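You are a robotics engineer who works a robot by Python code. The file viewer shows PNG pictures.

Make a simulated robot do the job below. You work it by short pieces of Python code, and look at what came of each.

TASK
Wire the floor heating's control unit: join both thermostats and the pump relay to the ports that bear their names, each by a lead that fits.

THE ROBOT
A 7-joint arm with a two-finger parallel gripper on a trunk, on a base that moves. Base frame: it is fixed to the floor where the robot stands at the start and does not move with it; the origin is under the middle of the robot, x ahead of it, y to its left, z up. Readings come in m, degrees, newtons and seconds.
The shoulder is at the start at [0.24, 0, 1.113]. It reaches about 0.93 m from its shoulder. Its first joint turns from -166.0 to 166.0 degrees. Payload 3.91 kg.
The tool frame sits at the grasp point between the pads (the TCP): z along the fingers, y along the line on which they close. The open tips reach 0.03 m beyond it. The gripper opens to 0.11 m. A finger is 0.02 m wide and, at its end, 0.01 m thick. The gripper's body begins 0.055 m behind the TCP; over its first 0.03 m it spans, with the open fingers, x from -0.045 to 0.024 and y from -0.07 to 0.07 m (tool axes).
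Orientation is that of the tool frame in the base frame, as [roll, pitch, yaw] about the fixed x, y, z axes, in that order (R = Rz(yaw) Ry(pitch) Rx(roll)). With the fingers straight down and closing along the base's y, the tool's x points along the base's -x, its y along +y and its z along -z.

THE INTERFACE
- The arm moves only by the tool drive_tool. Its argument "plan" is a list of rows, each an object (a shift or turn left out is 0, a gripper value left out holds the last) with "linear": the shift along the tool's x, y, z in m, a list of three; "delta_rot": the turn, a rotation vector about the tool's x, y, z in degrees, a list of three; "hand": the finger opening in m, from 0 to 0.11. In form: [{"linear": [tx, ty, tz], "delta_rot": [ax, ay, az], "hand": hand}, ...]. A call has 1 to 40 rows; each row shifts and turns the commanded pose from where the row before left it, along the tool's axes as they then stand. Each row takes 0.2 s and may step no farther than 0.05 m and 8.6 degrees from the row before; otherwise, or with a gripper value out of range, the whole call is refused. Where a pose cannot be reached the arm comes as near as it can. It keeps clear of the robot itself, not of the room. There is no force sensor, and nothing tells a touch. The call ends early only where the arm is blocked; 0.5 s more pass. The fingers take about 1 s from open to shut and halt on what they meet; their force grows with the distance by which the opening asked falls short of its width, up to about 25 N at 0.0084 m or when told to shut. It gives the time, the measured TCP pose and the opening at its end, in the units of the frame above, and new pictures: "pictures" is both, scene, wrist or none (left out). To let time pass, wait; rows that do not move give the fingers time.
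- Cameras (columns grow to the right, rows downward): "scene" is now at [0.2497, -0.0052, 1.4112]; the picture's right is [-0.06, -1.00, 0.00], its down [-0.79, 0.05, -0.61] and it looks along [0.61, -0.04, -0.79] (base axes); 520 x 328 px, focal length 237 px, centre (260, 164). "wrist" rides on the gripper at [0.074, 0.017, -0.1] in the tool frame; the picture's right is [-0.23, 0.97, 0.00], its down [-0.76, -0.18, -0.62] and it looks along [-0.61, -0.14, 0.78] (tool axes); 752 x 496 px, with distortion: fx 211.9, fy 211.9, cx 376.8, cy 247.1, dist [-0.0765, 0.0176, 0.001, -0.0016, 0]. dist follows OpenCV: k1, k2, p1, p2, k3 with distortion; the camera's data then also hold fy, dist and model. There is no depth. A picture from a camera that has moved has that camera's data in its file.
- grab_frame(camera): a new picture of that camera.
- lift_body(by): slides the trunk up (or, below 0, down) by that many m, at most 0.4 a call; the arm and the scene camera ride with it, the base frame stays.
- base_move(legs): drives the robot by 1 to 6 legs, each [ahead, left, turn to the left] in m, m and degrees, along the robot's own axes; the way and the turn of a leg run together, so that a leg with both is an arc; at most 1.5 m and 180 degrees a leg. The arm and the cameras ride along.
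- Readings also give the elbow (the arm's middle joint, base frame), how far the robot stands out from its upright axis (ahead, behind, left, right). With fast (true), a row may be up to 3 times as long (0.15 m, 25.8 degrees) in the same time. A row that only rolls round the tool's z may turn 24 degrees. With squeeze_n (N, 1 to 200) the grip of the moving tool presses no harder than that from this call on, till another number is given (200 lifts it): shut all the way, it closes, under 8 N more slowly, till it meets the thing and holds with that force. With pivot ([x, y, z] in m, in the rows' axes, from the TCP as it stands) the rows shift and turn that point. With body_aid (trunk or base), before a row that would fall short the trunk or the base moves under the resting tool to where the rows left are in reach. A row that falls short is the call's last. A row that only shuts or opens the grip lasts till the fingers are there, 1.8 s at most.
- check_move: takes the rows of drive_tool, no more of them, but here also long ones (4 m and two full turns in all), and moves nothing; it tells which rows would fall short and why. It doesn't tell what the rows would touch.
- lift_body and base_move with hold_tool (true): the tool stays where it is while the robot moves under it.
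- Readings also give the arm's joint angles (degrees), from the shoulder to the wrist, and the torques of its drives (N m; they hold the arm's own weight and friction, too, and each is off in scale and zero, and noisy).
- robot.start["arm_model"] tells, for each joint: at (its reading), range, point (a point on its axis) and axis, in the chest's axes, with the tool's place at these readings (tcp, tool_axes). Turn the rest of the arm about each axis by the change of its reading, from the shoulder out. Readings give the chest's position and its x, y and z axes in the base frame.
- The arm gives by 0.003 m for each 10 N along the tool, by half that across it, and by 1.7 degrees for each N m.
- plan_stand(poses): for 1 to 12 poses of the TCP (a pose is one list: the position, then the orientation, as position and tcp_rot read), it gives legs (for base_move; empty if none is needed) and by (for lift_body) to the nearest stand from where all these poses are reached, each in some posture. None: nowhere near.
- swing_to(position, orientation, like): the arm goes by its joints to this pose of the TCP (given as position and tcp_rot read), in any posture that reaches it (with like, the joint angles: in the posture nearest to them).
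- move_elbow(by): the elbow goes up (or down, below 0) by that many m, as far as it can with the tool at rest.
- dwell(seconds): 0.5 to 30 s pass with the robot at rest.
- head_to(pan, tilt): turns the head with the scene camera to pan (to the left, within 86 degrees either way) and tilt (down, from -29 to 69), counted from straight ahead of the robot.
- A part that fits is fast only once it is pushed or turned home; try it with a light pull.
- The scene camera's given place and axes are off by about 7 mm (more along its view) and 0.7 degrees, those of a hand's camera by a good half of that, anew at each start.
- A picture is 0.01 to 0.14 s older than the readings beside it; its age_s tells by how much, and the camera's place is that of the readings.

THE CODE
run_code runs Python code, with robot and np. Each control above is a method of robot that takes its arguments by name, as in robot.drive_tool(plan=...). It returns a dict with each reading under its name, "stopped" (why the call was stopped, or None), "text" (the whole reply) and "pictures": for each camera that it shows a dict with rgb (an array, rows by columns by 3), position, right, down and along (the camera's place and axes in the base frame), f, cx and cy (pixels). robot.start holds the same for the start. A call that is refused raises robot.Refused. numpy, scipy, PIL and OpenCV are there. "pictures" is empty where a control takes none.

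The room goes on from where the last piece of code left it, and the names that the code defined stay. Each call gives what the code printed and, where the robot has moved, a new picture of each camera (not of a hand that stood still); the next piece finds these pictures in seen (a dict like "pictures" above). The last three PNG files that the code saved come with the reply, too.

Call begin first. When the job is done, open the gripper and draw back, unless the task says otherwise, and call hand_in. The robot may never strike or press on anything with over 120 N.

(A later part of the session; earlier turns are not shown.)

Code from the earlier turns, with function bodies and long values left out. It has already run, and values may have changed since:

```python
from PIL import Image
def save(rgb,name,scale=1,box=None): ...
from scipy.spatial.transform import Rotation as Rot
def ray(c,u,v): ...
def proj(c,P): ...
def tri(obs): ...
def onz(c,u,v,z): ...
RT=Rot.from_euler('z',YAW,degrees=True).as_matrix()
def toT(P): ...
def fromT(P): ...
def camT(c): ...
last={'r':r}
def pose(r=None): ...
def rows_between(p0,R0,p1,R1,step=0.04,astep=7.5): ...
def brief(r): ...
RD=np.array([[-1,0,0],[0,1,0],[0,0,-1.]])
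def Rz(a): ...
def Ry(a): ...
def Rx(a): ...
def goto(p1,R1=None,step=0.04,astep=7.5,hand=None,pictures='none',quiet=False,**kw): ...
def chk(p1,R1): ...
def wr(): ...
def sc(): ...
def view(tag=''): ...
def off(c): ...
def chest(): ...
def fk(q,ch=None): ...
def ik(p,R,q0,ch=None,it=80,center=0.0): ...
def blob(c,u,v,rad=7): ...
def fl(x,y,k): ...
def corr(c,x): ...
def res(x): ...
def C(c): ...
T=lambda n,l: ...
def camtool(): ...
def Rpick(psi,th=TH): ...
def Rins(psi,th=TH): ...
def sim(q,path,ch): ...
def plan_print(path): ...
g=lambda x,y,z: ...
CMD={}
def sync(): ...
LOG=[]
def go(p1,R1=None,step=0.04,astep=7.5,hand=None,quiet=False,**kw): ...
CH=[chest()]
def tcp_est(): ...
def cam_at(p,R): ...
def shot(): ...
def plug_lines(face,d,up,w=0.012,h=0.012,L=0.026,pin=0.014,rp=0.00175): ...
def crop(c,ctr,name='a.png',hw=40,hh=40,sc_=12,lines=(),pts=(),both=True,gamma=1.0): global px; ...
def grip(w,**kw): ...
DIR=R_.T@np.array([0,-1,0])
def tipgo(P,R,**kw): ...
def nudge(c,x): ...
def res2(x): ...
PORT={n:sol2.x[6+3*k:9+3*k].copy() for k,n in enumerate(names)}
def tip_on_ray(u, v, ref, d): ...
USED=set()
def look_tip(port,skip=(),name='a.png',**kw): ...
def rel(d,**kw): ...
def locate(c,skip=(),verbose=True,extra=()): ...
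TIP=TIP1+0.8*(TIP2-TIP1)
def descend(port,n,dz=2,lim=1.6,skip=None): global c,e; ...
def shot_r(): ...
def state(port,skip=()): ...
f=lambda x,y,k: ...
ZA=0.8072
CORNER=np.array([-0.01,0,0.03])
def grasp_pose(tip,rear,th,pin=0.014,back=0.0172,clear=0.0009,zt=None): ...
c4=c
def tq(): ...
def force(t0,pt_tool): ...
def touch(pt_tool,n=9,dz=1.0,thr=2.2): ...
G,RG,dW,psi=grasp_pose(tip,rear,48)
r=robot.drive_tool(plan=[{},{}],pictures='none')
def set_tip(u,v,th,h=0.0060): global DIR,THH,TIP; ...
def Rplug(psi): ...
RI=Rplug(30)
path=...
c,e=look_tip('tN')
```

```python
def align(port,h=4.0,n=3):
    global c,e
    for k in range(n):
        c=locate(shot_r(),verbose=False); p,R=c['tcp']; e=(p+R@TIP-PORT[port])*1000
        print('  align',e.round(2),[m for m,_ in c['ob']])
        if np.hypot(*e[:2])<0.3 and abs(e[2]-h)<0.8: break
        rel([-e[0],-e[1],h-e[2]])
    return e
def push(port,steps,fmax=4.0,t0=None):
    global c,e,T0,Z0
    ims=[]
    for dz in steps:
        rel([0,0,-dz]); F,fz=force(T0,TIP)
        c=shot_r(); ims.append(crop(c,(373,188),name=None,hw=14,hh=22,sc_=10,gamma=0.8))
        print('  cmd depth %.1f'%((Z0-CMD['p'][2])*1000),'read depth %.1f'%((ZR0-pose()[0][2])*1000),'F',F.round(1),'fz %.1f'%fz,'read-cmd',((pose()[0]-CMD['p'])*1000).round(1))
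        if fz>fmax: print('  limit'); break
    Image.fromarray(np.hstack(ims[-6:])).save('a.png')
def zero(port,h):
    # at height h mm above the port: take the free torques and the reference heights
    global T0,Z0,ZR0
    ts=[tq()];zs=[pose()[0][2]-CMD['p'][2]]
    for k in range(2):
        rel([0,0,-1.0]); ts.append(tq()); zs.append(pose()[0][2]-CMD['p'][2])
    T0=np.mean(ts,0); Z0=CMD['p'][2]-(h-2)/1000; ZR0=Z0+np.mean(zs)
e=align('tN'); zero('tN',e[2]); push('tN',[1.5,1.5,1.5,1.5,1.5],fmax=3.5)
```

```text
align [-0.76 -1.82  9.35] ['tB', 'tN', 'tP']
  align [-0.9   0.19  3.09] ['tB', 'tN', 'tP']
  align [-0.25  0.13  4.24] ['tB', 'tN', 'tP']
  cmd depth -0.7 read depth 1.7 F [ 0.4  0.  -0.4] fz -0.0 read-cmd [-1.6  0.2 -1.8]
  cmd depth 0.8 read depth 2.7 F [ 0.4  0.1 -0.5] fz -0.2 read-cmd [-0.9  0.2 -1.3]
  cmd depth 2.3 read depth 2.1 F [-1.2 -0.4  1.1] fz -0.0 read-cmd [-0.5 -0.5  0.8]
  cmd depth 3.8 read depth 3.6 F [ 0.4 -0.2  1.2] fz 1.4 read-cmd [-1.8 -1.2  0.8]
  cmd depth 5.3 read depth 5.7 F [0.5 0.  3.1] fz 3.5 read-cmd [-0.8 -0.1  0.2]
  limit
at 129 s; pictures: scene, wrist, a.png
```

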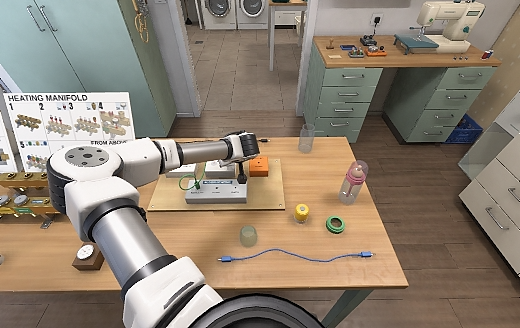

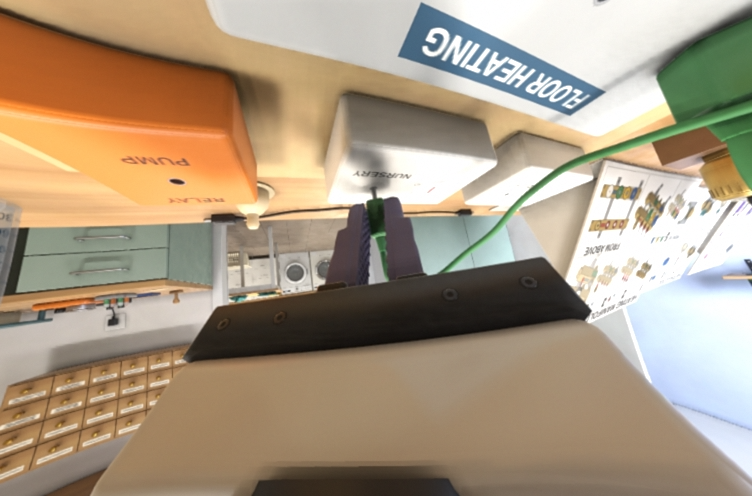

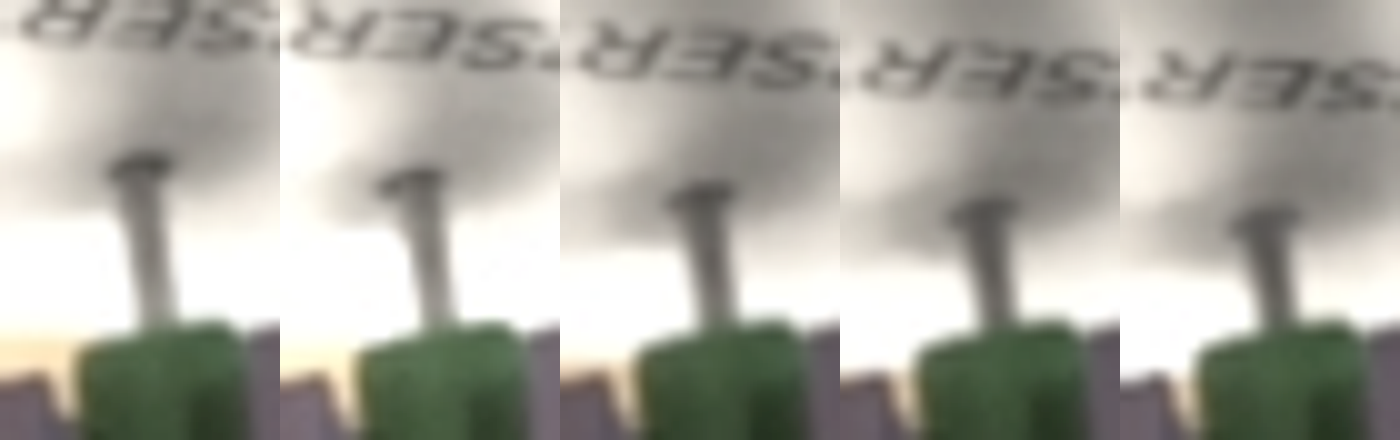

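```python
push('tN',[2]*10,fmax=16)
```

```text
cmd depth 7.3 read depth 6.8 F [ 1.2 -0.   2.8] fz 3.9 read-cmd [-0.5 -1.7  1.1]
  cmd depth 9.3 read depth 7.7 F [ 0.4 -0.3  3.5] fz 3.8 read-cmd [-2.1  0.6  2.2]
  cmd depth 11.3 read depth 8.9 F [ 0.6 -0.3  5.9] fz 6.3 read-cmd [-1.4 -0.7  3. ]
  cmd depth 13.3 read depth 9.2 F [-1.8 -0.2  8.1] fz 6.4 read-cmd [-1.1 -1.   4.7]
  cmd depth 15.3 read depth 11.0 F [-2.2 -1.2 10. ] fz 7.6 read-cmd [-0.  -0.7  4.9]
  cmd depth 17.3 read depth 13.6 F [1.2 0.1 8.5] fz 9.6 read-cmd [-1.4 -0.9  4.3]
  cmd depth 19.3 read depth 15.5 F [-0.2  0.2  8.4] fz 8.3 read-cmd [-1.1 -0.8  4.4]
t 132.4 cmd [0.8084 0.0952 0.8729] read-cmd [-1.3 -0.8  6.4] fk-cmd [-0.5 -1.1  6.9] rot [ 0.2 -0.5 -0.1] g 0.012 J [-51.2, 96.6, 113.9, 102.7, 135.4, 65.8, 79.2] el [0.45 0.25 1.18]
  cmd depth 21.3 read depth 15.5 F [ 1.4  0.3 11.8] fz 13.1 read-cmd [-1.3 -0.8  6.4]
t 132.8 cmd [0.8084 0.0952 0.8709] read-cmd [-1.3 -0.9  8.3] fk-cmd [-0.1 -0.1  8.2] rot [ 0.3 -0.6  0. ] g 0.012 J [-51.2, 96.5, 114.0, 102.6, 135.7, 65.8, 79.1] el [0.45 0.25 1.18]
  cmd depth 23.3 read depth 15.6 F [-2.1  0.2 16.4] fz 14.7 read-cmd [-1.3 -0.9  8.3]
t 133.2 cmd [0.8084 0.0952 0.8689] read-cmd [-1.4 -1.  10.2] fk-cmd [ 0.2 -1.4  9.8] rot [ 0.4 -0.7 -0. ] g 0.012 J [-51.1, 96.4, 114.0, 102.6, 135.9, 65.8, 79.0] el [0.45 0.26 1.18]
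  cmd depth 25.3 read depth 15.7 F [-2.3  0.4 19.9] fz 18.1 read-cmd [-1.4 -1.  10.2]
  limit
at 133 s; pictures: scene, wrist, a.png
```

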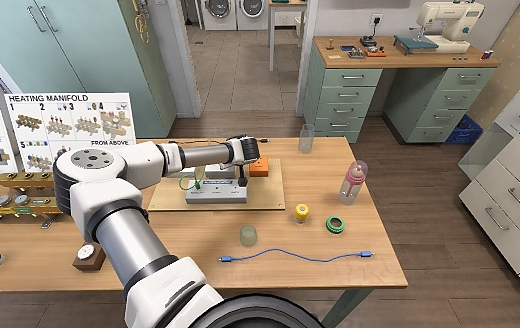

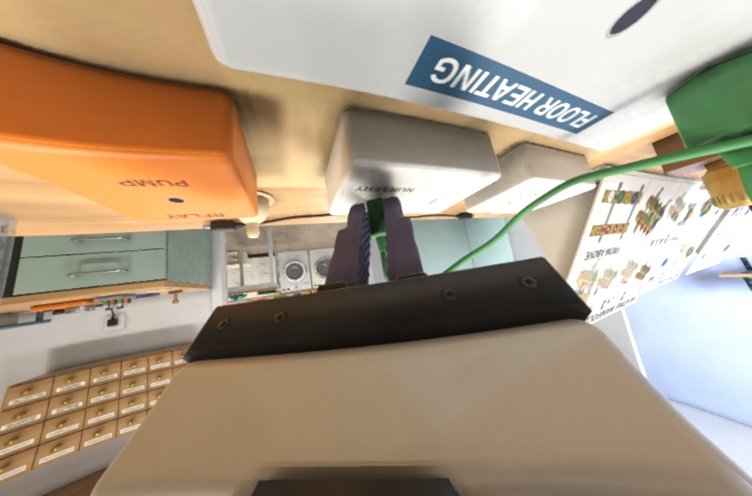

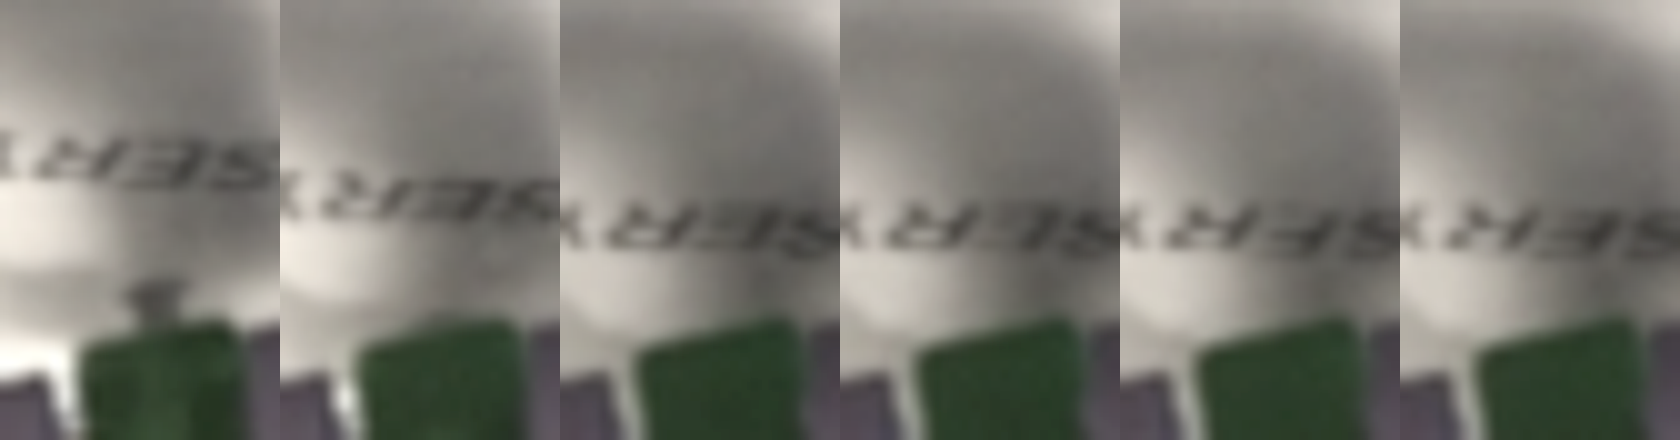

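```python
def pulltest(port,home):
    # home: commanded depth (mm) at which the plug is seated without load
    global c
    go(np.r_[CMD['p'][:2],Z0-home/1000],quiet=True)
    push(port,[-1.5,-1.5],fmax=99)
    push(port,[7],fmax=99); push(port,[-4],fmax=99)
def release(port,back=0.015):
    global c
    grip(0.028); USED.add(port)
    R=CMD['R']; h=R[:,2].copy(); h[2]=0; h/=np.linalg.norm(h)
    go(CMD['p']-0.03*R[:,2]-back*h,step=0.015)
    c=shot_r(); crop(c,(374,190),name='b.png',hw=50,hh=45,sc_=7)
pulltest('tN',15.0); release('tN')
go([0.72,0.02,1.02],Rz(30)@Ry(-20)@RD,step=0.03)
save(sc()['rgb'],'c.png',5,(100,100,300,300))
```

```text
cmd depth 13.5 read depth 15.3 F [ 1.8  1.  -2.4] fz -0.3 read-cmd [-1.  -0.7 -1.2]
  cmd depth 12.0 read depth 15.2 F [-2.4  0.3 -4.3] fz -6.3 read-cmd [-0.8 -0.6 -2.6]
  cmd depth 19.0 read depth 15.3 F [-4.   0.6  7. ] fz 3.7 read-cmd [-0.9 -0.8  4.3]
  cmd depth 15.0 read depth 15.2 F [-2.3  0.9 -1.1] fz -2.8 read-cmd [-0.7 -0.7  0.4]
grip 0.0279 None
t 137.1 cmd [0.778  0.0777 0.9015] read-cmd [-0.   0.8 -1.1] fk-cmd [-0.1 -0.3  1.1] rot [ 0.  -0.3  0.1] g 0.0279 J [-53.0, 99.5, 112.2, 110.2, 134.1, 69.5, 76.1] el [0.44 0.26 1.2 ]
t 138.7 cmd [0.72 0.02 1.02] read-cmd [-0.1  0.1  0.3] fk-cmd [-0.9 -0.2  4.8] rot [ 0.2  0.  -0.2] g 0.0279 J [-55.4, 108.8, 93.2, 111.5, 93.9, 79.2, 91.8] el [0.43 0.26 1.26]
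at 139 s; pictures: scene, wrist, a.png, b.png, c.png
```

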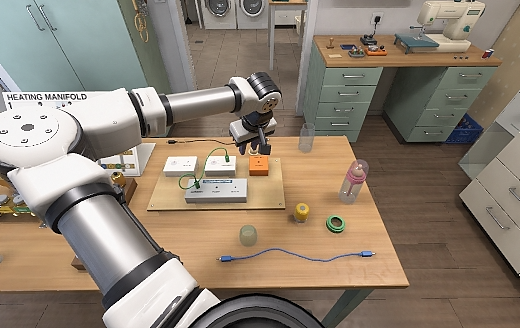

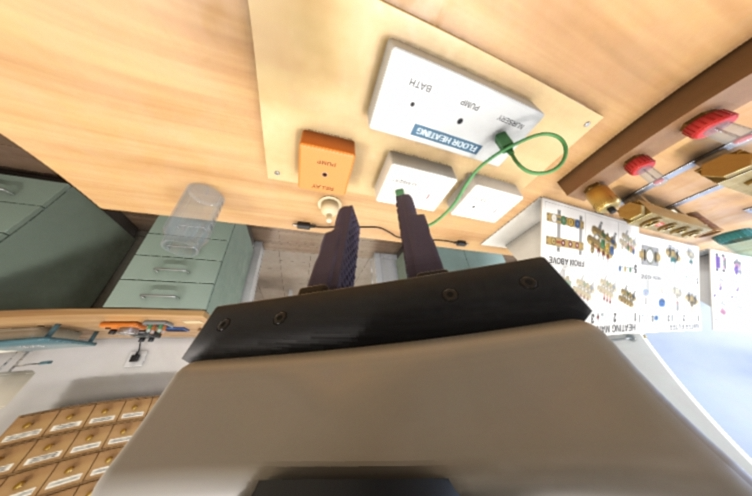

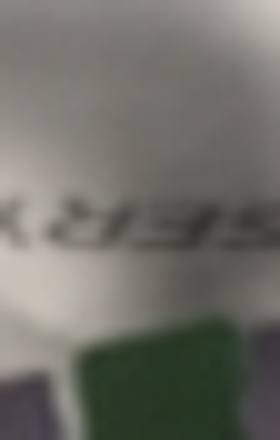

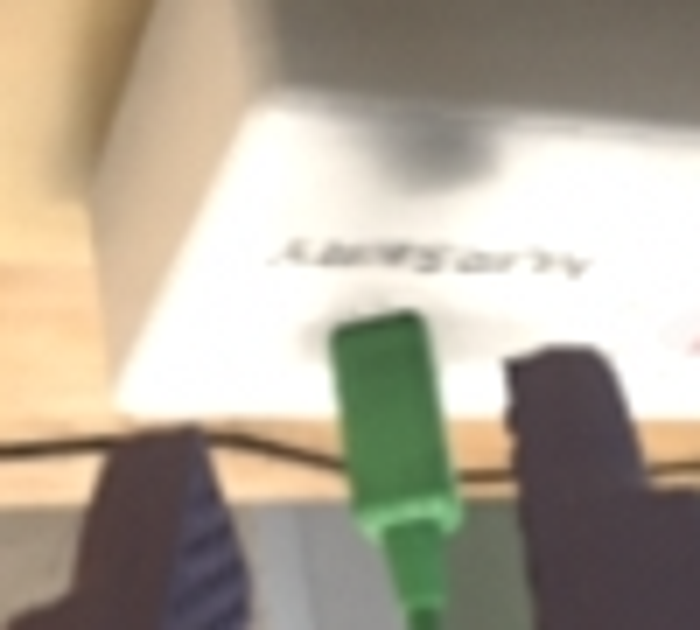

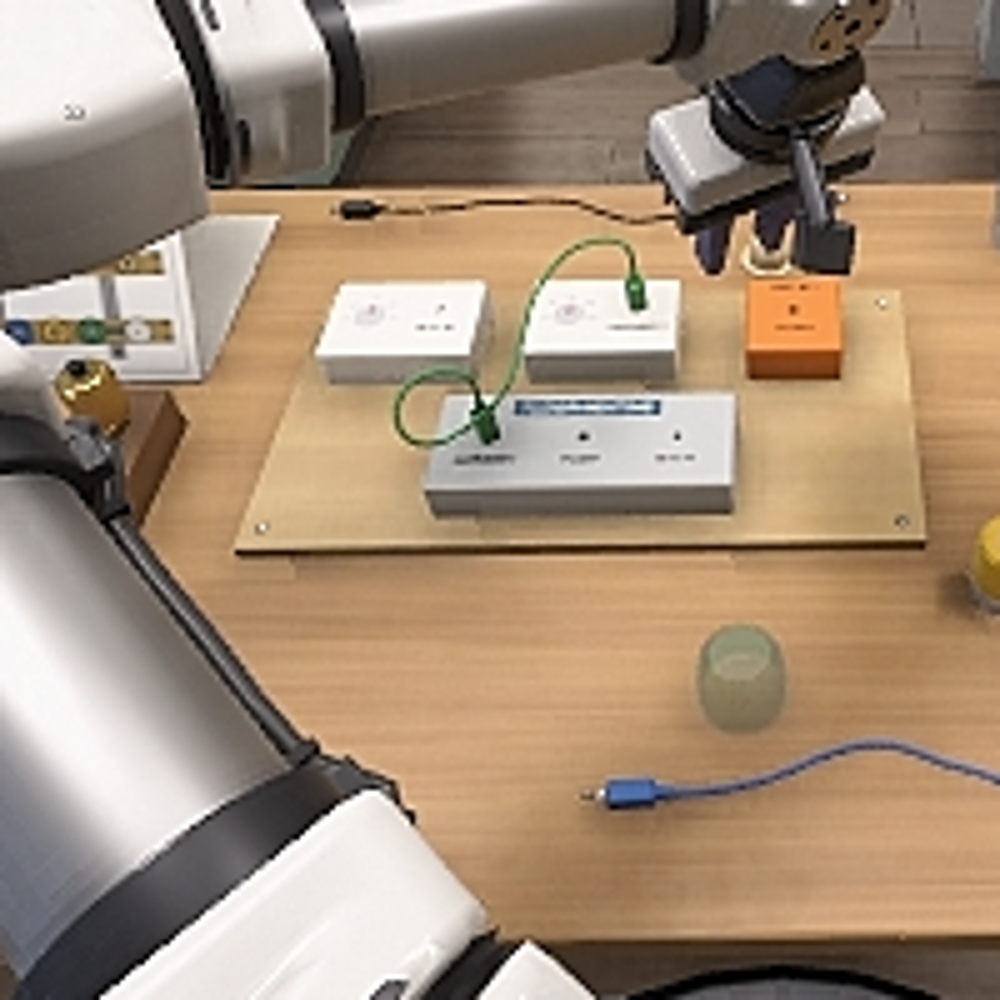

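```python
go([0.80,0.05,1.03],Rz(20)@Ry(-15)@RD)
path=[('a',[0.93,0.06,0.98],Rz(10)@Ry(-20)@RD),('b',[0.91,0.26,0.99],Rz(10)@Ry(-20)@RD)]
plan_print(path)
B=[]
for nm,P,R in path:
    t=chk(P,R)['text']
    if 'every row' not in t: print(t); break
    go(P,R); B.append(shot_r())
save(np.vstack([x['rgb'][60:280] for x in B]),'a.png',2.2)
```

```text
t 139.8 cmd [0.8  0.05 1.03] read-cmd [-1.8  0.9 -0.6] fk-cmd [-2.1 -0.2  3.2] rot [-0.1  0.4 -0.1] g 0.0279 J [-49.9, 104.9, 93.4, 90.5, 88.0, 79.6, 118.1] el [0.45 0.24 1.24]
   a [-34.  93.  91.  57.  98.  74. 144.] err 0.0 elbow [0.52 0.16 1.17] wrist [0.86 0.05 1.17]
   b [-45.  92.  88.  46.  94.  73. 168.] err 0.0 elbow [0.48 0.22 1.16] wrist [0.84 0.25 1.18]
t 141.8 cmd [0.93 0.06 0.98] read-cmd [-1.  -0.5  0.3] fk-cmd [-1.  -0.3  4.6] rot [ 0.1  0.  -0.2] g 0.0279 J [-33.9, 96.4, 97.3, 58.4, 92.6, 70.8, 143.3] el [0.52 0.17 1.19]
t 143.4 cmd [0.91 0.26 0.99] read-cmd [ 2.1 -1.  -1. ] fk-cmd [ 0.9 -1.2  3.1] rot [-0.1 -0.1 -0.3] g 0.0279 J [-44.9, 94.7, 94.2, 46.2, 87.8, 70.6, 167.8] el [0.48 0.22 1.18]
at 143 s; pictures: scene, wrist, a.png
```

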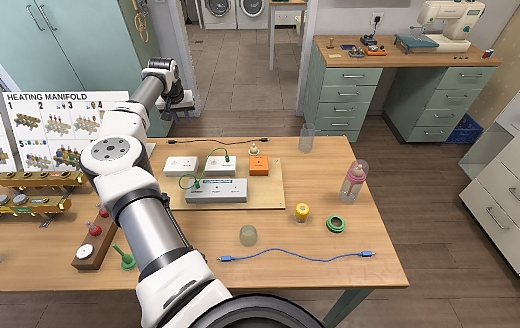

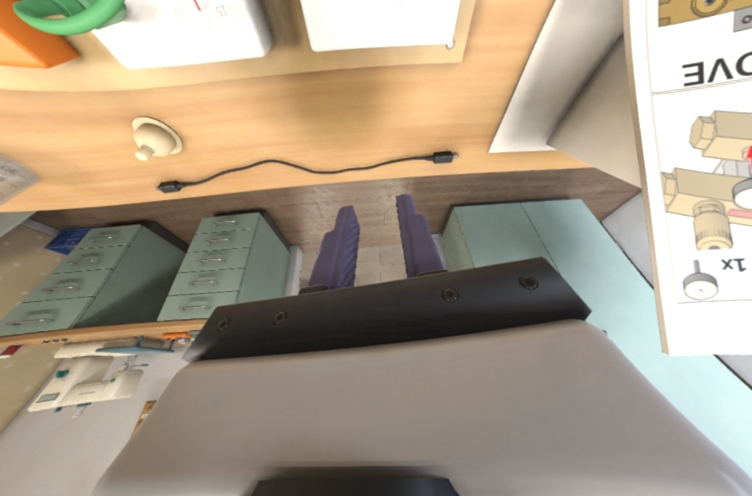

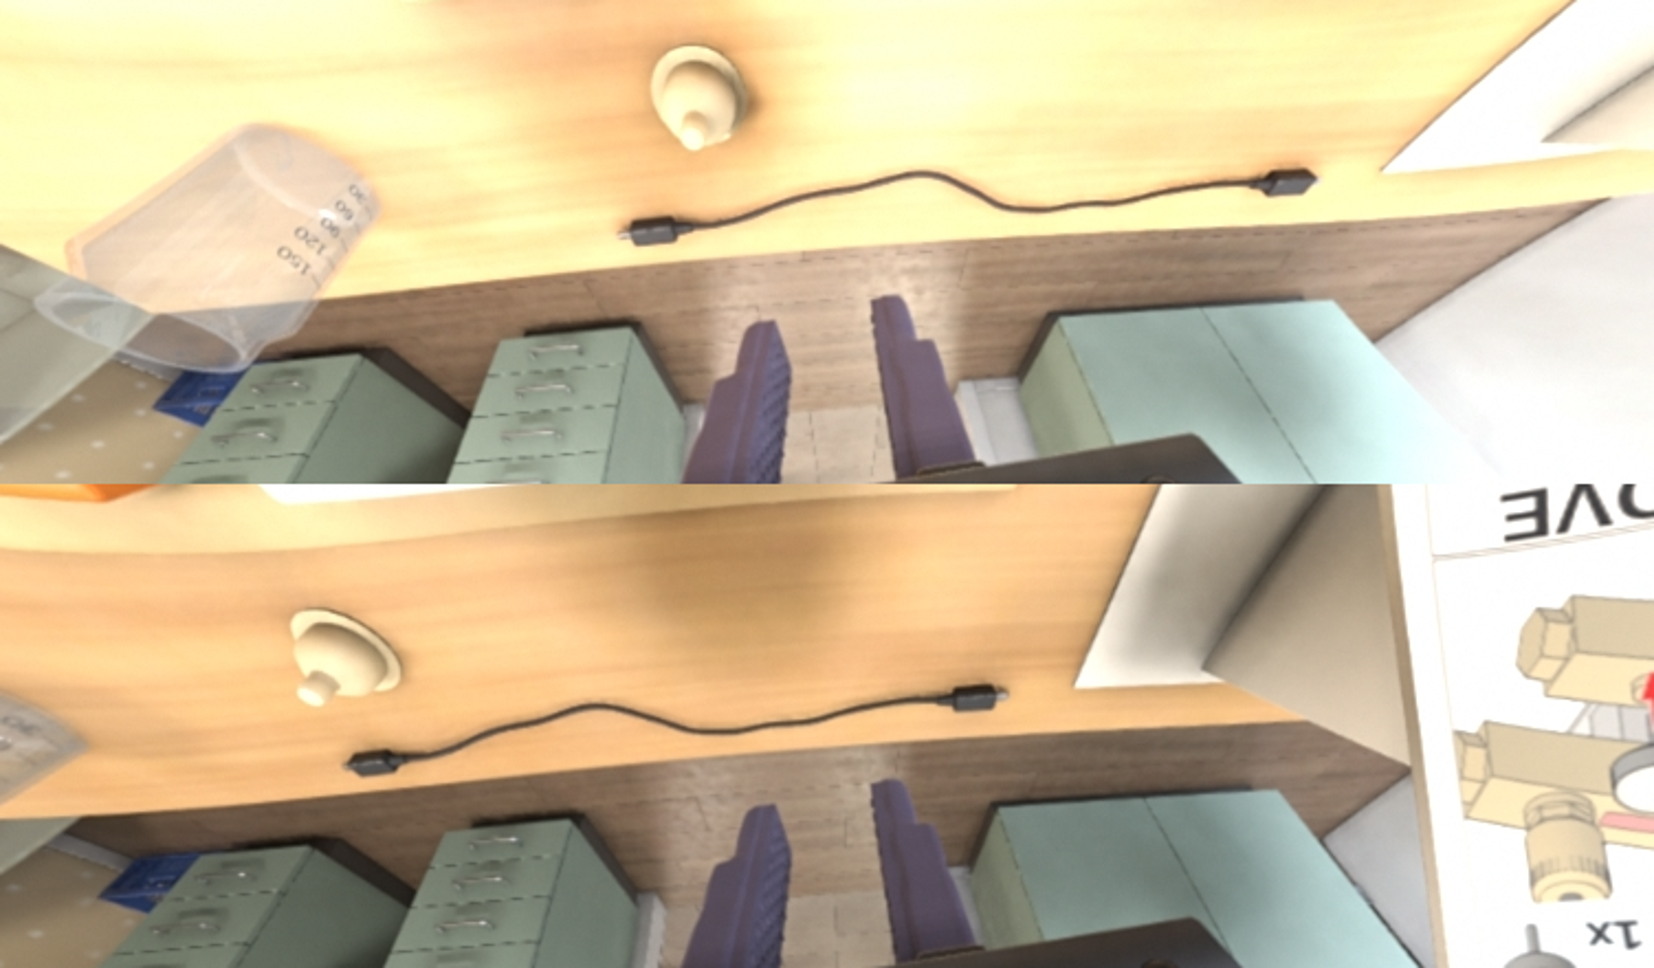

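```python
f=lambda x,y,k:(x/2.2-0.27,(y-484*k)/2.2-0.27+60)
T('L rear',[(B[0],*f(1252,185,0)),(B[1],*f(938,701,1))])
T('R rear',[(B[0],*f(692,228,0)),(B[1],*f(408,758,1))])
print('L tip',onz(B[1],*f(1009,694,1),ZA),onz(B[1],*f(938,701,1),ZA)); print('R tip',onz(B[0],*f(617,236,0),ZA),onz(B[0],*f(692,228,0),ZA))
T('teat top',[(B[0],*f(693,137,0)),(B[1],*f(314,692,1))]); print('teat rim',onz(B[0],*f(651,95,0),0.802),onz(B[0],*f(747,97,0),0.802),onz(B[0],*f(692,45,0),0.802))
print('plate',onz(B[1],*f(1076,687,1),0.803),'edge',onz(B[1],*f(900,745,1),0.80))
sT=sc(); T('poster top',[(B[1],663,353),(sT,128,92)])
print(chest()[0], toT(list(last['r']['robot x, y, heading'][:2])+[0]))
pc,Rc=chest(); q=np.array(last['r']['joint angles'])
for nm,Pg,Rg,q0 in [('L',[1.005,0.335,0.829],Rpick(-90,48),[-45,94,94,46,-92,-70,60]),('R',[1.015,-0.01,0.829],Rpick(90,48),[-34,93,91,57,98,74,60])]:
  for dx,dy,dz in [(0.10,0,-0.1),(0.10,0.12,-0.1),(0.10,0.18,-0.1),(0.10,0.18,0)]:
    ch=(pc+[dx,dy,dz],Rc); qq,e=ik(np.array(Pg),Rg,q0,ch,it=150,center=3); pts=fk(qq,ch)[2]
    print(nm,dx,dy,dz,qq.round(0),round(e,4),'elbow',pts[3].round(2),'wrist',pts[5].round(2),np.linalg.norm(pts[5]-pts[1]).round(3))
```

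```text
L rear [0.9931 0.3384 0.8058] [array([-0.1,  0.6]), array([-0. , -0.6])]
R rear [ 0.9994 -0.0124  0.8039] [array([0. , 0.1]), array([-0.1, -0.1])]
L tip [0.9911 0.3836 0.8072] [0.9931 0.3381 0.8072]
R tip [ 0.9971 -0.0568  0.8072] [ 0.9969 -0.0114  0.8072]
teat top [0.9296 0.0102 0.8371] [array([0. , 0.1]), array([-0. , -0.1])]
teat rim [ 0.9247 -0.0119  0.802 ] [0.9298 0.0333 0.802 ] [0.9059 0.0129 0.802 ]
plate [0.9915 0.4298 0.803 ] edge [1.0326 0.3184 0.8   ]
poster top [0.9558 0.4323 1.0641] [array([-1. ,  0.9]), array([-0.1,  0.2])]
[ 0.0976 -0.      1.1483] [-0.0402  0.0029  0.    ]
L 0.1 0 -0.1 [-24.  84.  95.  18. -44. -81.  88.] 0.0125 elbow [0.64 0.11 1.01] wrist [0.99 0.18 0.97] 0.722
L 0.1 0.12 -0.1 [-20.  84.  93.  29. -43. -92.  79.] 0.0 elbow [0.65 0.21 1.01] wrist [1.   0.18 0.97] 0.715
L 0.1 0.18 -0.1 [-17.  85.  96.  32. -46. -96.  74.] 0.0 elbow [0.65 0.24 1.01] wrist [1.   0.18 0.97] 0.712
L 0.1 0.18 0 [ -4.  75.  89.   5. -39. -82.  78.] 0.0075 elbow [0.65 0.16 1.06] wrist [1.   0.18 0.97] 0.722
R 0.1 0 -0.1 [-14.  83.  70.   4.  63.  93. 100.] 0.0132 elbow [0.65 0.05 1.02] wrist [1.   0.14 0.97] 0.722
R 0.1 0.12 -0.1 [-11.  80.  70.  17.  64.  83.  88.] 0.0 elbow [0.65 0.15 1.  ] wrist [1.02 0.14 0.97] 0.722
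R 0.1 0.18 -0.1 [-5. 81. 68. 15. 65. 80. 86.] 0.0 elbow [0.66 0.17 1.  ] wrist [1.02 0.14 0.97] 0.723
R 0.1 0.18 0 [-0. 74. 67.  6. 64. 76. 96.] 0.0189 elbow [0.65 0.14 1.06] wrist [1.   0.14 0.97] 0.723
at 143 s; pictures: none, as the robot has not moved
```

```python
print('front edge',onz(c4,400,173,0.8007),onz(c4,200,167,0.8007),onz(c4,600,187,0.8007))
go([0.80,0.12,1.08],Rz(20)@Ry(-20)@RD)
go([0.76,0.02,1.15],Rz(30)@Ry(-45)@RD)
def toB(P,R): return fromT(P).tolist(),Rot.from_matrix(RT@R).as_euler('xyz',degrees=True).tolist()
def swing(P,R,like=None):
    a,b=toB(np.array(P),R); kw={'like':[float(x) for x in like]} if like is not None else {}
    r=robot.swing_to(position=a,orientation=b,**kw); last['r']=r; brief(r)
    CMD['p'],CMD['R']=np.array(P,float),R
    return r
q=np.array(last['r']['joint angles'])
q1=q.copy(); q1[5]=25; P1,R1,_,_=fk(q1); print(P1,R1[:,2])
q2=q1+[0,0,0,0,-180,-50,-180]; print(q2)
```

```text
front edge [0.4128 0.2257 0.8007] [ 0.4106 -0.0094  0.8007] [0.4138 0.3954 0.8007]
t 144.9 cmd [0.8  0.12 1.08] read-cmd [-1.7  0.3 -0.1] fk-cmd [-1.2  0.3  3.6] rot [ 0.1 -0.3 -0.3] g 0.0279 J [-58.0, 108.2, 89.9, 90.8, 88.2, 77.9, 125.1] el [0.41 0.27 1.26]
t 146.7 cmd [0.76 0.02 1.15] read-cmd [ 1.4 -0.6 -2.3] fk-cmd [ 1.  -0.8  2. ] rot [ 0.1 -0.1 -0. ] g 0.0279 J [-53.5, 110.6, 81.6, 111.8, 112.8, 90.1, 89.6] el [0.43 0.25 1.28]
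[ 0.7805 -0.1838  1.2322] [ 0.7065 -0.6399 -0.3023]
[-53.5 110.6  81.6 111.8 -67.2 -25.  -90.4]
at 147 s; pictures: scene, wrist
```

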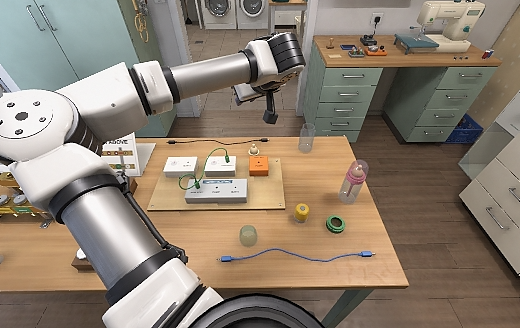

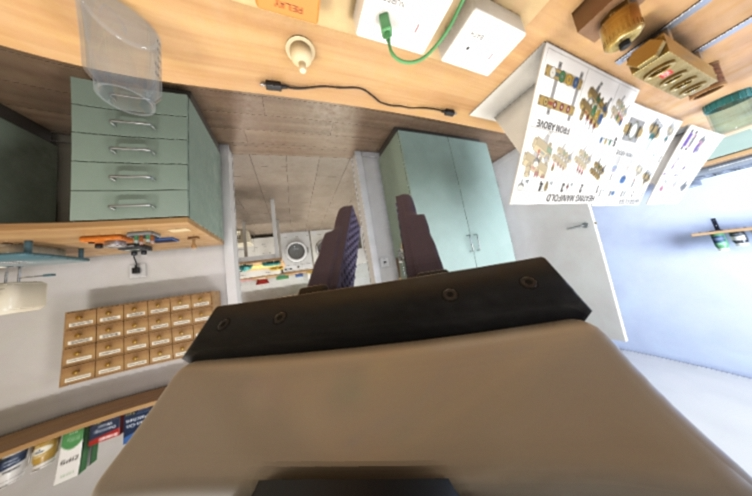

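```python
go(P1,R1)
q=np.array(last['r']['joint angles']); q2=q+[0,0,0,0,-180,-2*q[5],-180]
swing(P1,R1,q2)
go([0.76,0.05,1.12],Rz(0)@Ry(-35)@RD)
go([0.72,0.08,1.08],Rz(-40)@Ry(-10)@RD)
```

```text
t 149.0 cmd [ 0.7805 -0.1838  1.2322] read-cmd [-2.8 -1.3 -0.9] fk-cmd [-1.5 -1.2  0.7] rot [ 0.1 -0.   0.1] g 0.0279 J [-47.5, 89.0, 67.5, 112.2, 115.8, 45.7, 104.7] el [0.47 0.24 1.16]
t 153.5 p [ 0.7812 -0.1844  1.2308] z [ 0.707 -0.639 -0.303] x [-0.619 -0.352 -0.702] g 0.0279 J [-53.9, 113.5, 83.1, 111.7, -67.0, -22.7, -92.9] el [0.42 0.24 1.3 ] stop None
t 155.5 cmd [0.76 0.05 1.12] read-cmd [-3.1  1.   0.1] fk-cmd [-1.7 -0.6  3.7] rot [-0.2  0.1  0.1] g 0.0279 J [-65.7, 107.0, 80.4, 111.0, -82.5, -69.5, -52.1] el [0.38 0.29 1.26]
t 157.3 cmd [0.72 0.08 1.08] read-cmd [-0.5  0.8  0.1] fk-cmd [0.1 0.7 7. ] rot [ 0.1 -0.1 -0.2] g 0.0279 J [-63.7, 103.1, 81.3, 98.8, -104.6, -86.3, 2.6] el [0.39 0.29 1.23]
at 157 s; pictures: scene, wrist
```

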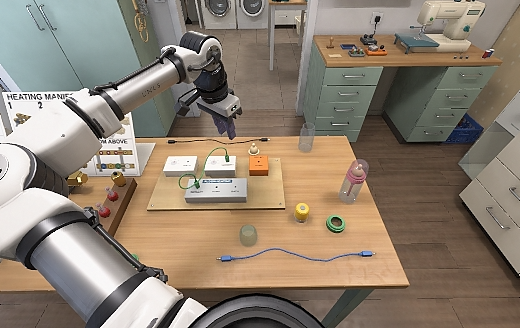

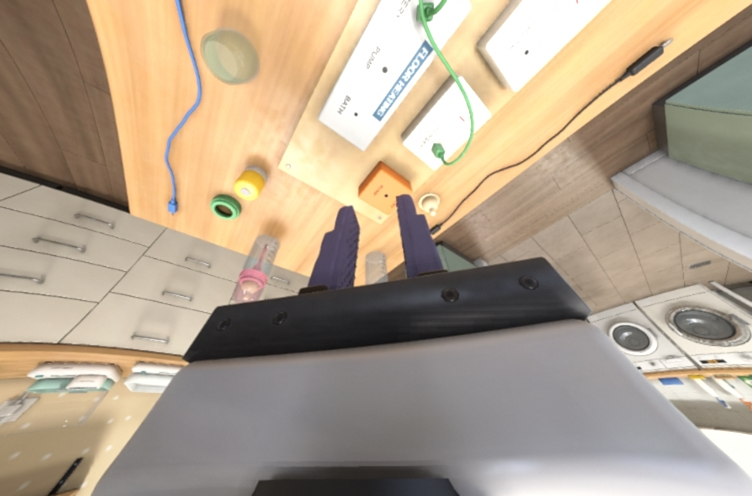

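```python
def base(legs,**kw):
    p0,R0=pose()
    r=robot.base_move(legs=legs,**kw); last['r']=r; CH[0]=chest(); sync()
    print('base',toT(list(r['robot x, y, heading'][:2])+[0]),r['robot x, y, heading'][2],r['stopped']); return r
base([[0.08,0.10,0]]); BIAS=np.zeros(3)
tipK=np.array([0.9911,0.3836,ZA]); rearK=np.array([0.9931,0.3381,ZA])
G,RG,dW,psi=grasp_pose(tipK,rearK,48,pin=0.0095); print(G,psi)
ctr=tipK-dW*(0.0095+0.015)
def yawed(G,RG,ctr,a): return ctr+Rz(a)@(G-ctr),Rz(a)@RG
G2,RG2=yawed(G,RG,ctr,-18); print(G2)
path=[('a',[0.88,0.24,1.03],Rpick(-95,15)),('b',G2+[-0.01,-0.01,0.09],Rpick(psi-18,40)),('c',G2,RG2)]
plan_print(path)
```

```text
base [0.0404 0.0982 0.    ] -68.8 None
[0.993  0.3413 0.8291] -87.48312434306048
[0.9874 0.342  0.8291]
   a [-48. 102.  92.  77. -88. -97.  66.] err 0.0 elbow [0.55 0.33 1.22] wrist [0.88 0.19 1.23]
   b [-36.  89. 101.  54. -55. -84.  82.] err 0.0 elbow [0.59 0.28 1.13] wrist [0.94 0.2  1.08]
   c [-31.  75.  94.  42. -34. -80.  81.] err 0.0 elbow [0.6  0.24 1.05] wrist [0.95 0.2  0.97]
at 159 s; pictures: scene, wrist
```

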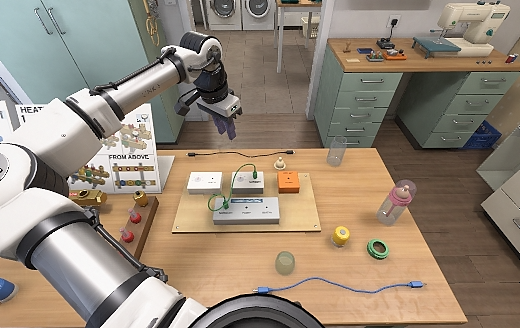

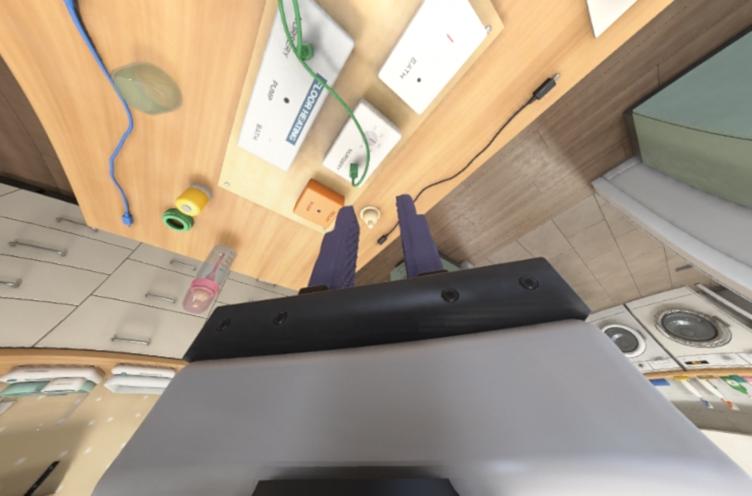

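```python
for nm,P,R in path[:2]: go(P,R,step=0.03,hand=0.036)
c7=shot_r()
print(chk(G2,RG2)['text'])
go(G2+[0,0,0.04],RG2,step=0.02)
BIAS=np.mean([l[1]-l[0] for l in LOG[-3:]],0); print(BIAS)
c=shot(); crop(c,proj(c,tipK-0.022*dW),hw=35,hh=45,sc_=10,lines=plug_lines(tipK-0.0095*dW,dW,[0,0,1],w=0.012,h=0.012,pin=0.0095,rp=0.00275));print(px(0,0))
```

```text
t 161.3 cmd [0.88 0.24 1.03] read-cmd [-0.4  1.   1.7] fk-cmd [-0.6  0.2  1.8] rot [-0.2 -0.2 -0.2] g 0.0354 J [-48.1, 103.3, 94.1, 77.3, -90.2, -95.0, 66.4] el [0.54 0.33 1.23]
t 162.9 cmd [0.9774 0.332  0.9191] read-cmd [-0.7  1.8  1.1] fk-cmd [ -1.5   1.7 -15.5] rot [ 0.1  0.  -0.2] g 0.0354 J [-34.9, 92.1, 111.1, 53.5, -63.5, -79.1, 79.1] el [0.6  0.27 1.17]
every row is in reach
t 163.9 cmd [0.9874 0.342  0.8691] read-cmd [-0.5  0.1  1.3] fk-cmd [ -2.1   0.5 -15.9] rot [-0.1 -0.2 -0.1] g 0.0354 J [-30.4, 86.4, 115.5, 46.5, -55.5, -75.6, 74.6] el [0.61 0.25 1.13]
[-0.0005  0.001   0.0014]
(349.5, 185.5)
at 164 s; pictures: scene, wrist, a.png
```

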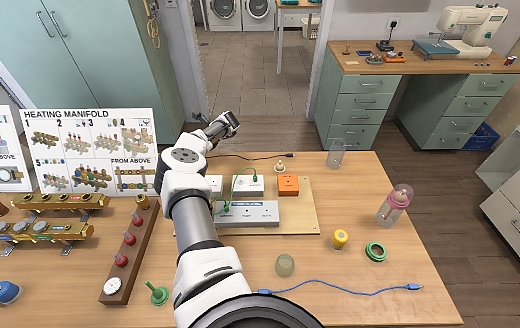

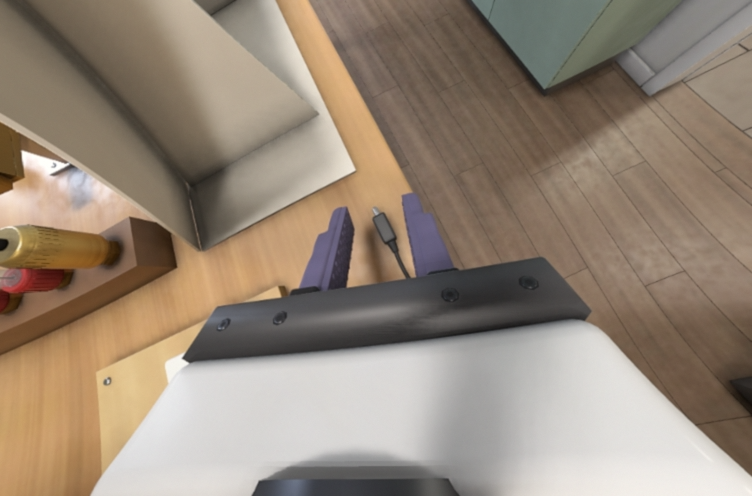

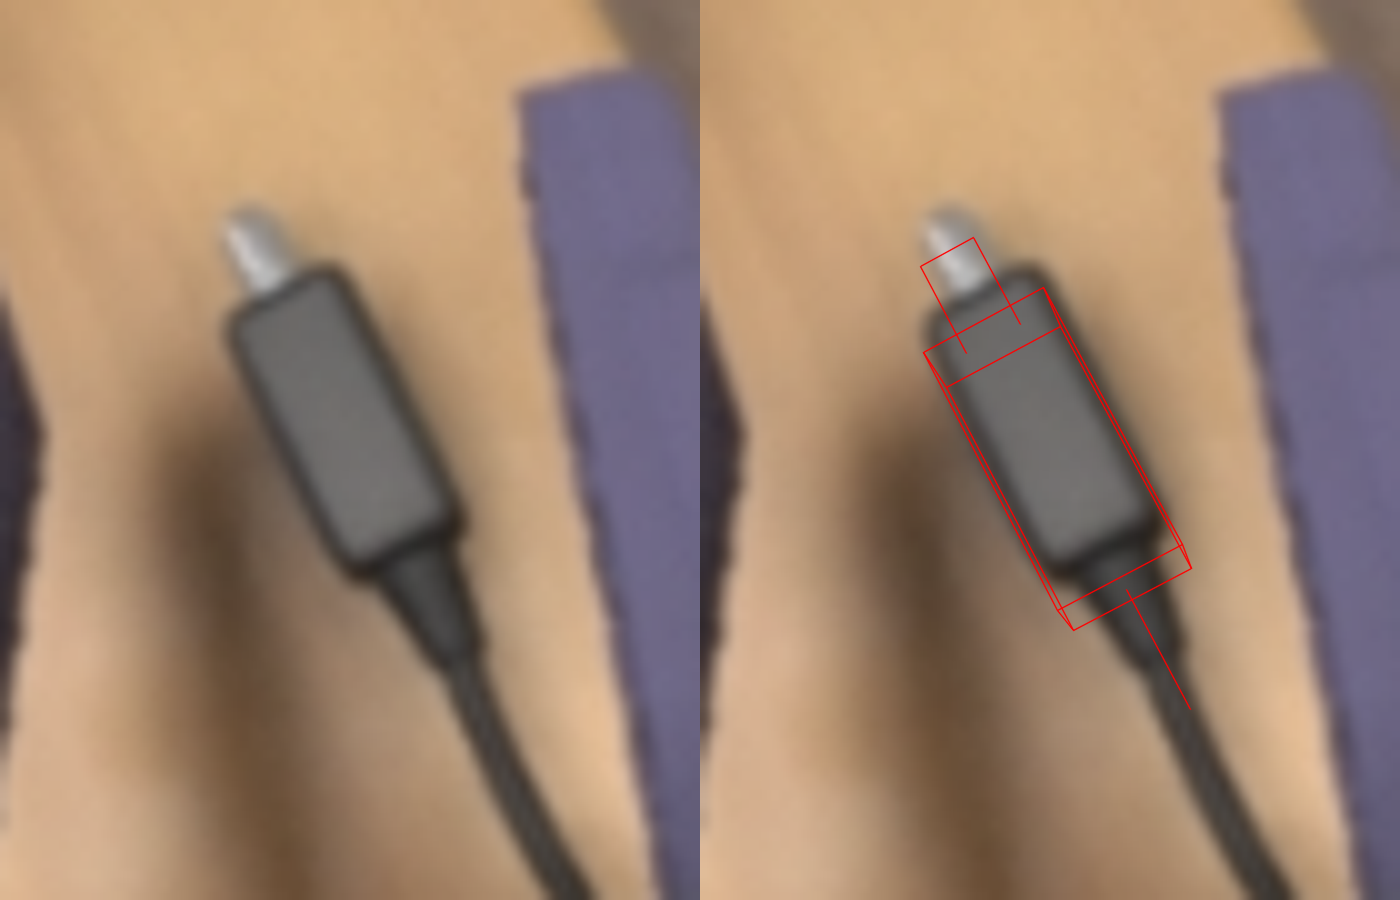

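```python
tipK=onz(c,349.5+24.0,185.5+20.5,ZA); rearK=onz(c,349.5+46.2,185.5+66.5,ZA); print(tipK,rearK,np.linalg.norm(tipK-rearK))
G,RG,dW,psi=grasp_pose(tipK,rearK,48,pin=0.010,back=0.0175); ctr=tipK-dW*(0.010+0.015)
G2,RG2=yawed(G,RG,ctr,-9); print(G2,psi)
def chk(p1,R1):
    p0,R0=CMD['p'],CMD['R']
    rv=Rot.from_matrix(R0.T@R1).as_rotvec()
    return robot.check_move(plan=[{'linear':(R0.T@(np.array(p1)-p0)).tolist(),'delta_rot':np.degrees(rv).tolist()}])
t=chk(G2-[0,0,0.004],RG2)['text']; print(t)
assert 'every row' in t
go(G2+[0,0,0.02]-BIAS,RG2,step=0.02,hand=0.03)
go(G2+[0,0,0.004]-BIAS,RG2,step=0.01)
zc=touch(CORNER); print(zc)
c=shot_r(); crop(c,(376,205),hw=35,hh=40,sc_=10);print(px(0,0))
```

```text
[0.9924 0.3879 0.8072] [0.9927 0.3407 0.8072] 0.04725886601862881
[0.9898 0.345  0.8291] -89.65127729334965
every row is in reach
t 164.8 cmd [0.9903 0.344  0.8477] read-cmd [-1.5  0.   1.3] fk-cmd [-1.7 -0.8 -9.8] rot [-0.3 -0.1  0.2] g 0.0299 J [-23.0, 81.9, 113.5, 30.8, -56.8, -76.5, 76.5] el [0.62 0.2  1.09]
t 165.7 cmd [0.9903 0.344  0.8317] read-cmd [-1.2  1.1  1.8] fk-cmd [ -2.2   0.1 -10.2] rot [-0.2 -0.   0.2] g 0.0299 J [-21.3, 79.8, 113.2, 26.8, -56.4, -74.7, 77.3] el [0.62 0.19 1.08]
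  z 0.8307 F [-0.3 -0.2  0.6] fz 0.4 read-cmd [-0.4  1.1  1.7]
  z 0.8297 F [-0.2  0.1 -0.1] fz -0.1 read-cmd [0.1 0.8 2.3]
  z 0.8287 F [ 0.1 -0.1  0.3] fz 0.3 read-cmd [-0.2  1.4  1.3]
  z 0.8277 F [0. 0. 0.] fz 0.1 read-cmd [0.  0.6 1.4]
  z 0.8267 F [-0.1 -0.  -0.2] fz -0.2 read-cmd [0.1 0.6 1.3]
  z 0.8257 F [ 0.4  0.3 -0.6] fz -0.3 read-cmd [0.1 0.6 2.4]
  z 0.8247 F [-0.5  0.1  3.1] fz 3.0 read-cmd [ 0.2 -0.   2.5]
0.8262547672455485
(340.5, 164.5)
at 169 s; pictures: scene, wrist, a.png
```

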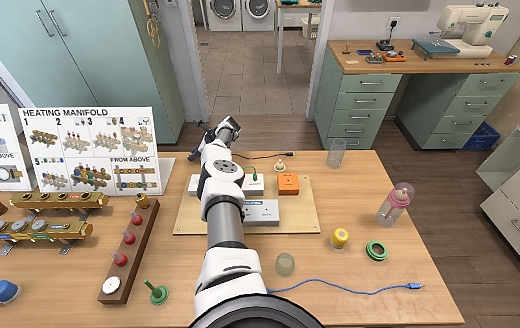

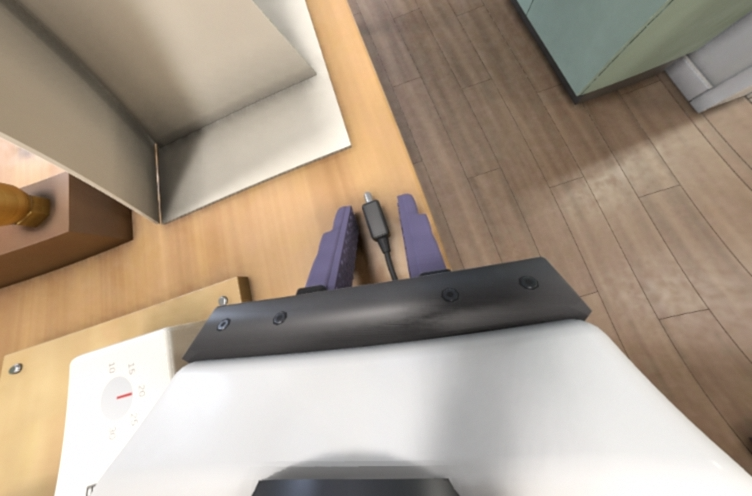

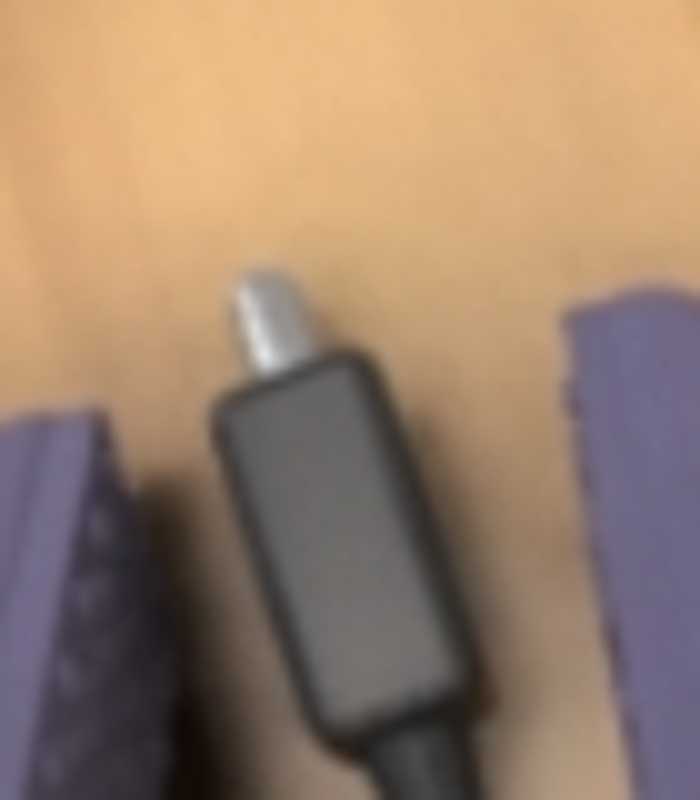

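```python
go(np.r_[CMD['p'][:2]-0.002*dW[:2],0.8270],quiet=True)
r=grip(0.0); r=robot.drive_tool(plan=[{},{}],pictures='none'); last['r']=r
c=shot_r(); crop(c,(376,205),hw=30,hh=40,sc_=12,gamma=0.8);print(px(0,0))
```

```text
grip 0.0123 None
(345.5, 164.5)
at 171 s; pictures: scene, wrist, a.png
```

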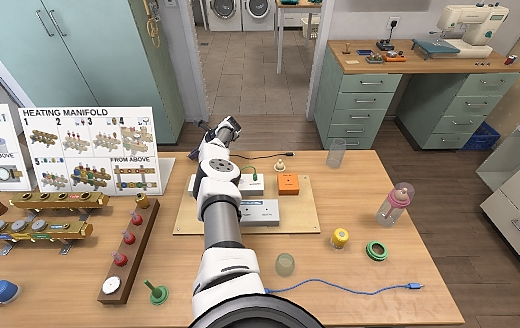

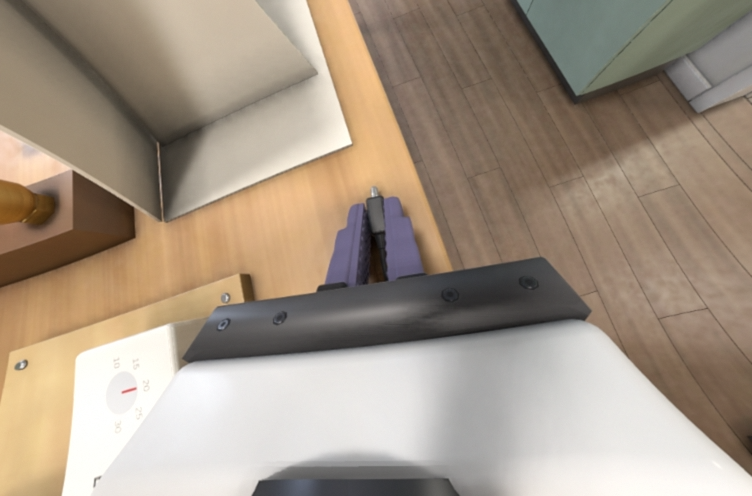

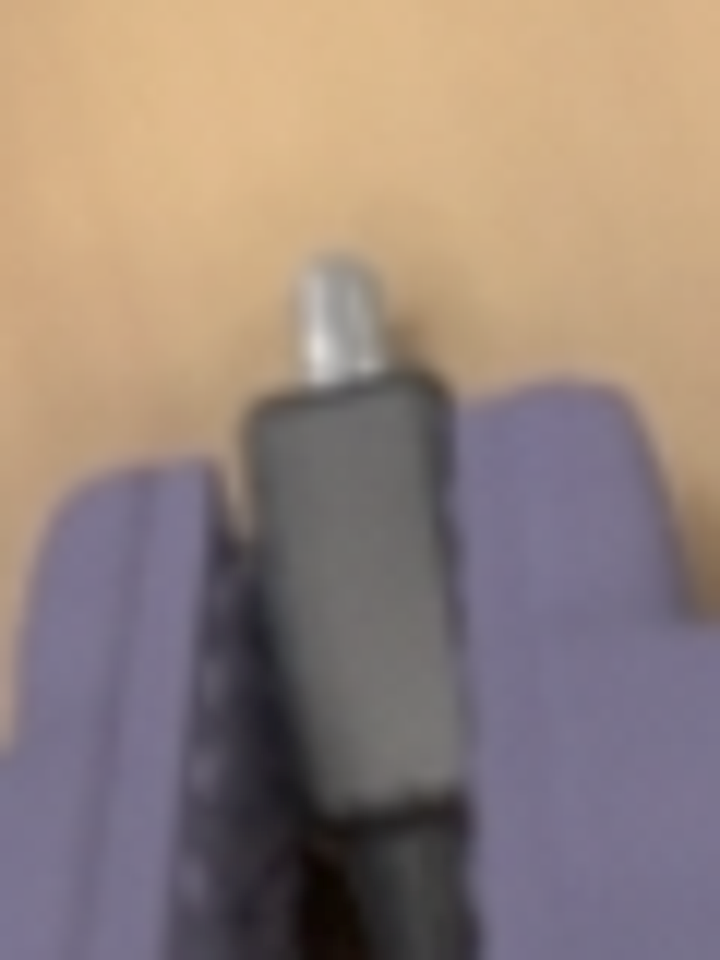

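```python
path=[('up',[0.982,0.335,0.88],Rpick(-102,45)),('1',[0.965,0.24,1.02],Rpick(-92,22)),('2',[0.955,0.17,1.14],Rpick(-55,-8)),('3',[0.95,0.15,1.27],Rpick(-15,-38))]
plan_print(path)
for nm,P,R in path[:3]:
    t=chk(P,R)['text']
    if 'every row' not in t: print(t); break
    go(P,R,step=0.02,astep=5)
c=shot_r(); crop(c,(376,205),hw=30,hh=40,sc_=12,gamma=0.8);print(px(0,0))
save(sc()['rgb'],'b.png',4,(130,20,400,240))
```

```text
up [-32.  79.  92.  45. -38. -86.  81.] err 0.0 elbow [0.6  0.25 1.09] wrist [0.95 0.19 1.02]
   1 [ -30.   91.   82.   48.  -64. -102.   77.] err 0.0 elbow [0.61 0.24 1.17] wrist [0.96 0.16 1.21]
   2 [ -32.  101.   75.   46.  -93. -102.   38.] err 0.0 elbow [0.6  0.25 1.23] wrist [0.94 0.19 1.34]
   3 [-45. 101.  61.  74. -83. -84. -16.] err 0.0 elbow [0.55 0.32 1.25] wrist [0.83 0.18 1.43]
t 171.9 cmd [0.982 0.335 0.88 ] read-cmd [0.5 0.  2.6] fk-cmd [-1.2 -0.6 -7.9] rot [ 0.2 -0.3  0. ] g 0.0123 J [-30.4, 87.8, 113.0, 46.8, -58.3, -79.4, 74.6] el [0.61 0.25 1.13]
t 174.2 cmd [0.965 0.24  1.02 ] read-cmd [0.2 0.4 2. ] fk-cmd [ -1.8   1.2 -17.3] rot [ 0.1  0.1 -0.2] g 0.0123 J [-30.5, 95.8, 93.6, 48.8, -75.4, -97.3, 75.0] el [0.61 0.25 1.2 ]
t 176.7 cmd [0.955 0.17  1.14 ] read-cmd [0.8 1.6 0.9] fk-cmd [ -0.5  -0.3 -19.8] rot [-0.1  0.2  0.2] g 0.0123 J [-32.0, 98.5, 72.3, 47.1, -89.5, -102.6, 37.4] el [0.6  0.25 1.23]
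(345.5, 164.5)
at 177 s; pictures: scene, wrist, a.png, b.png
```

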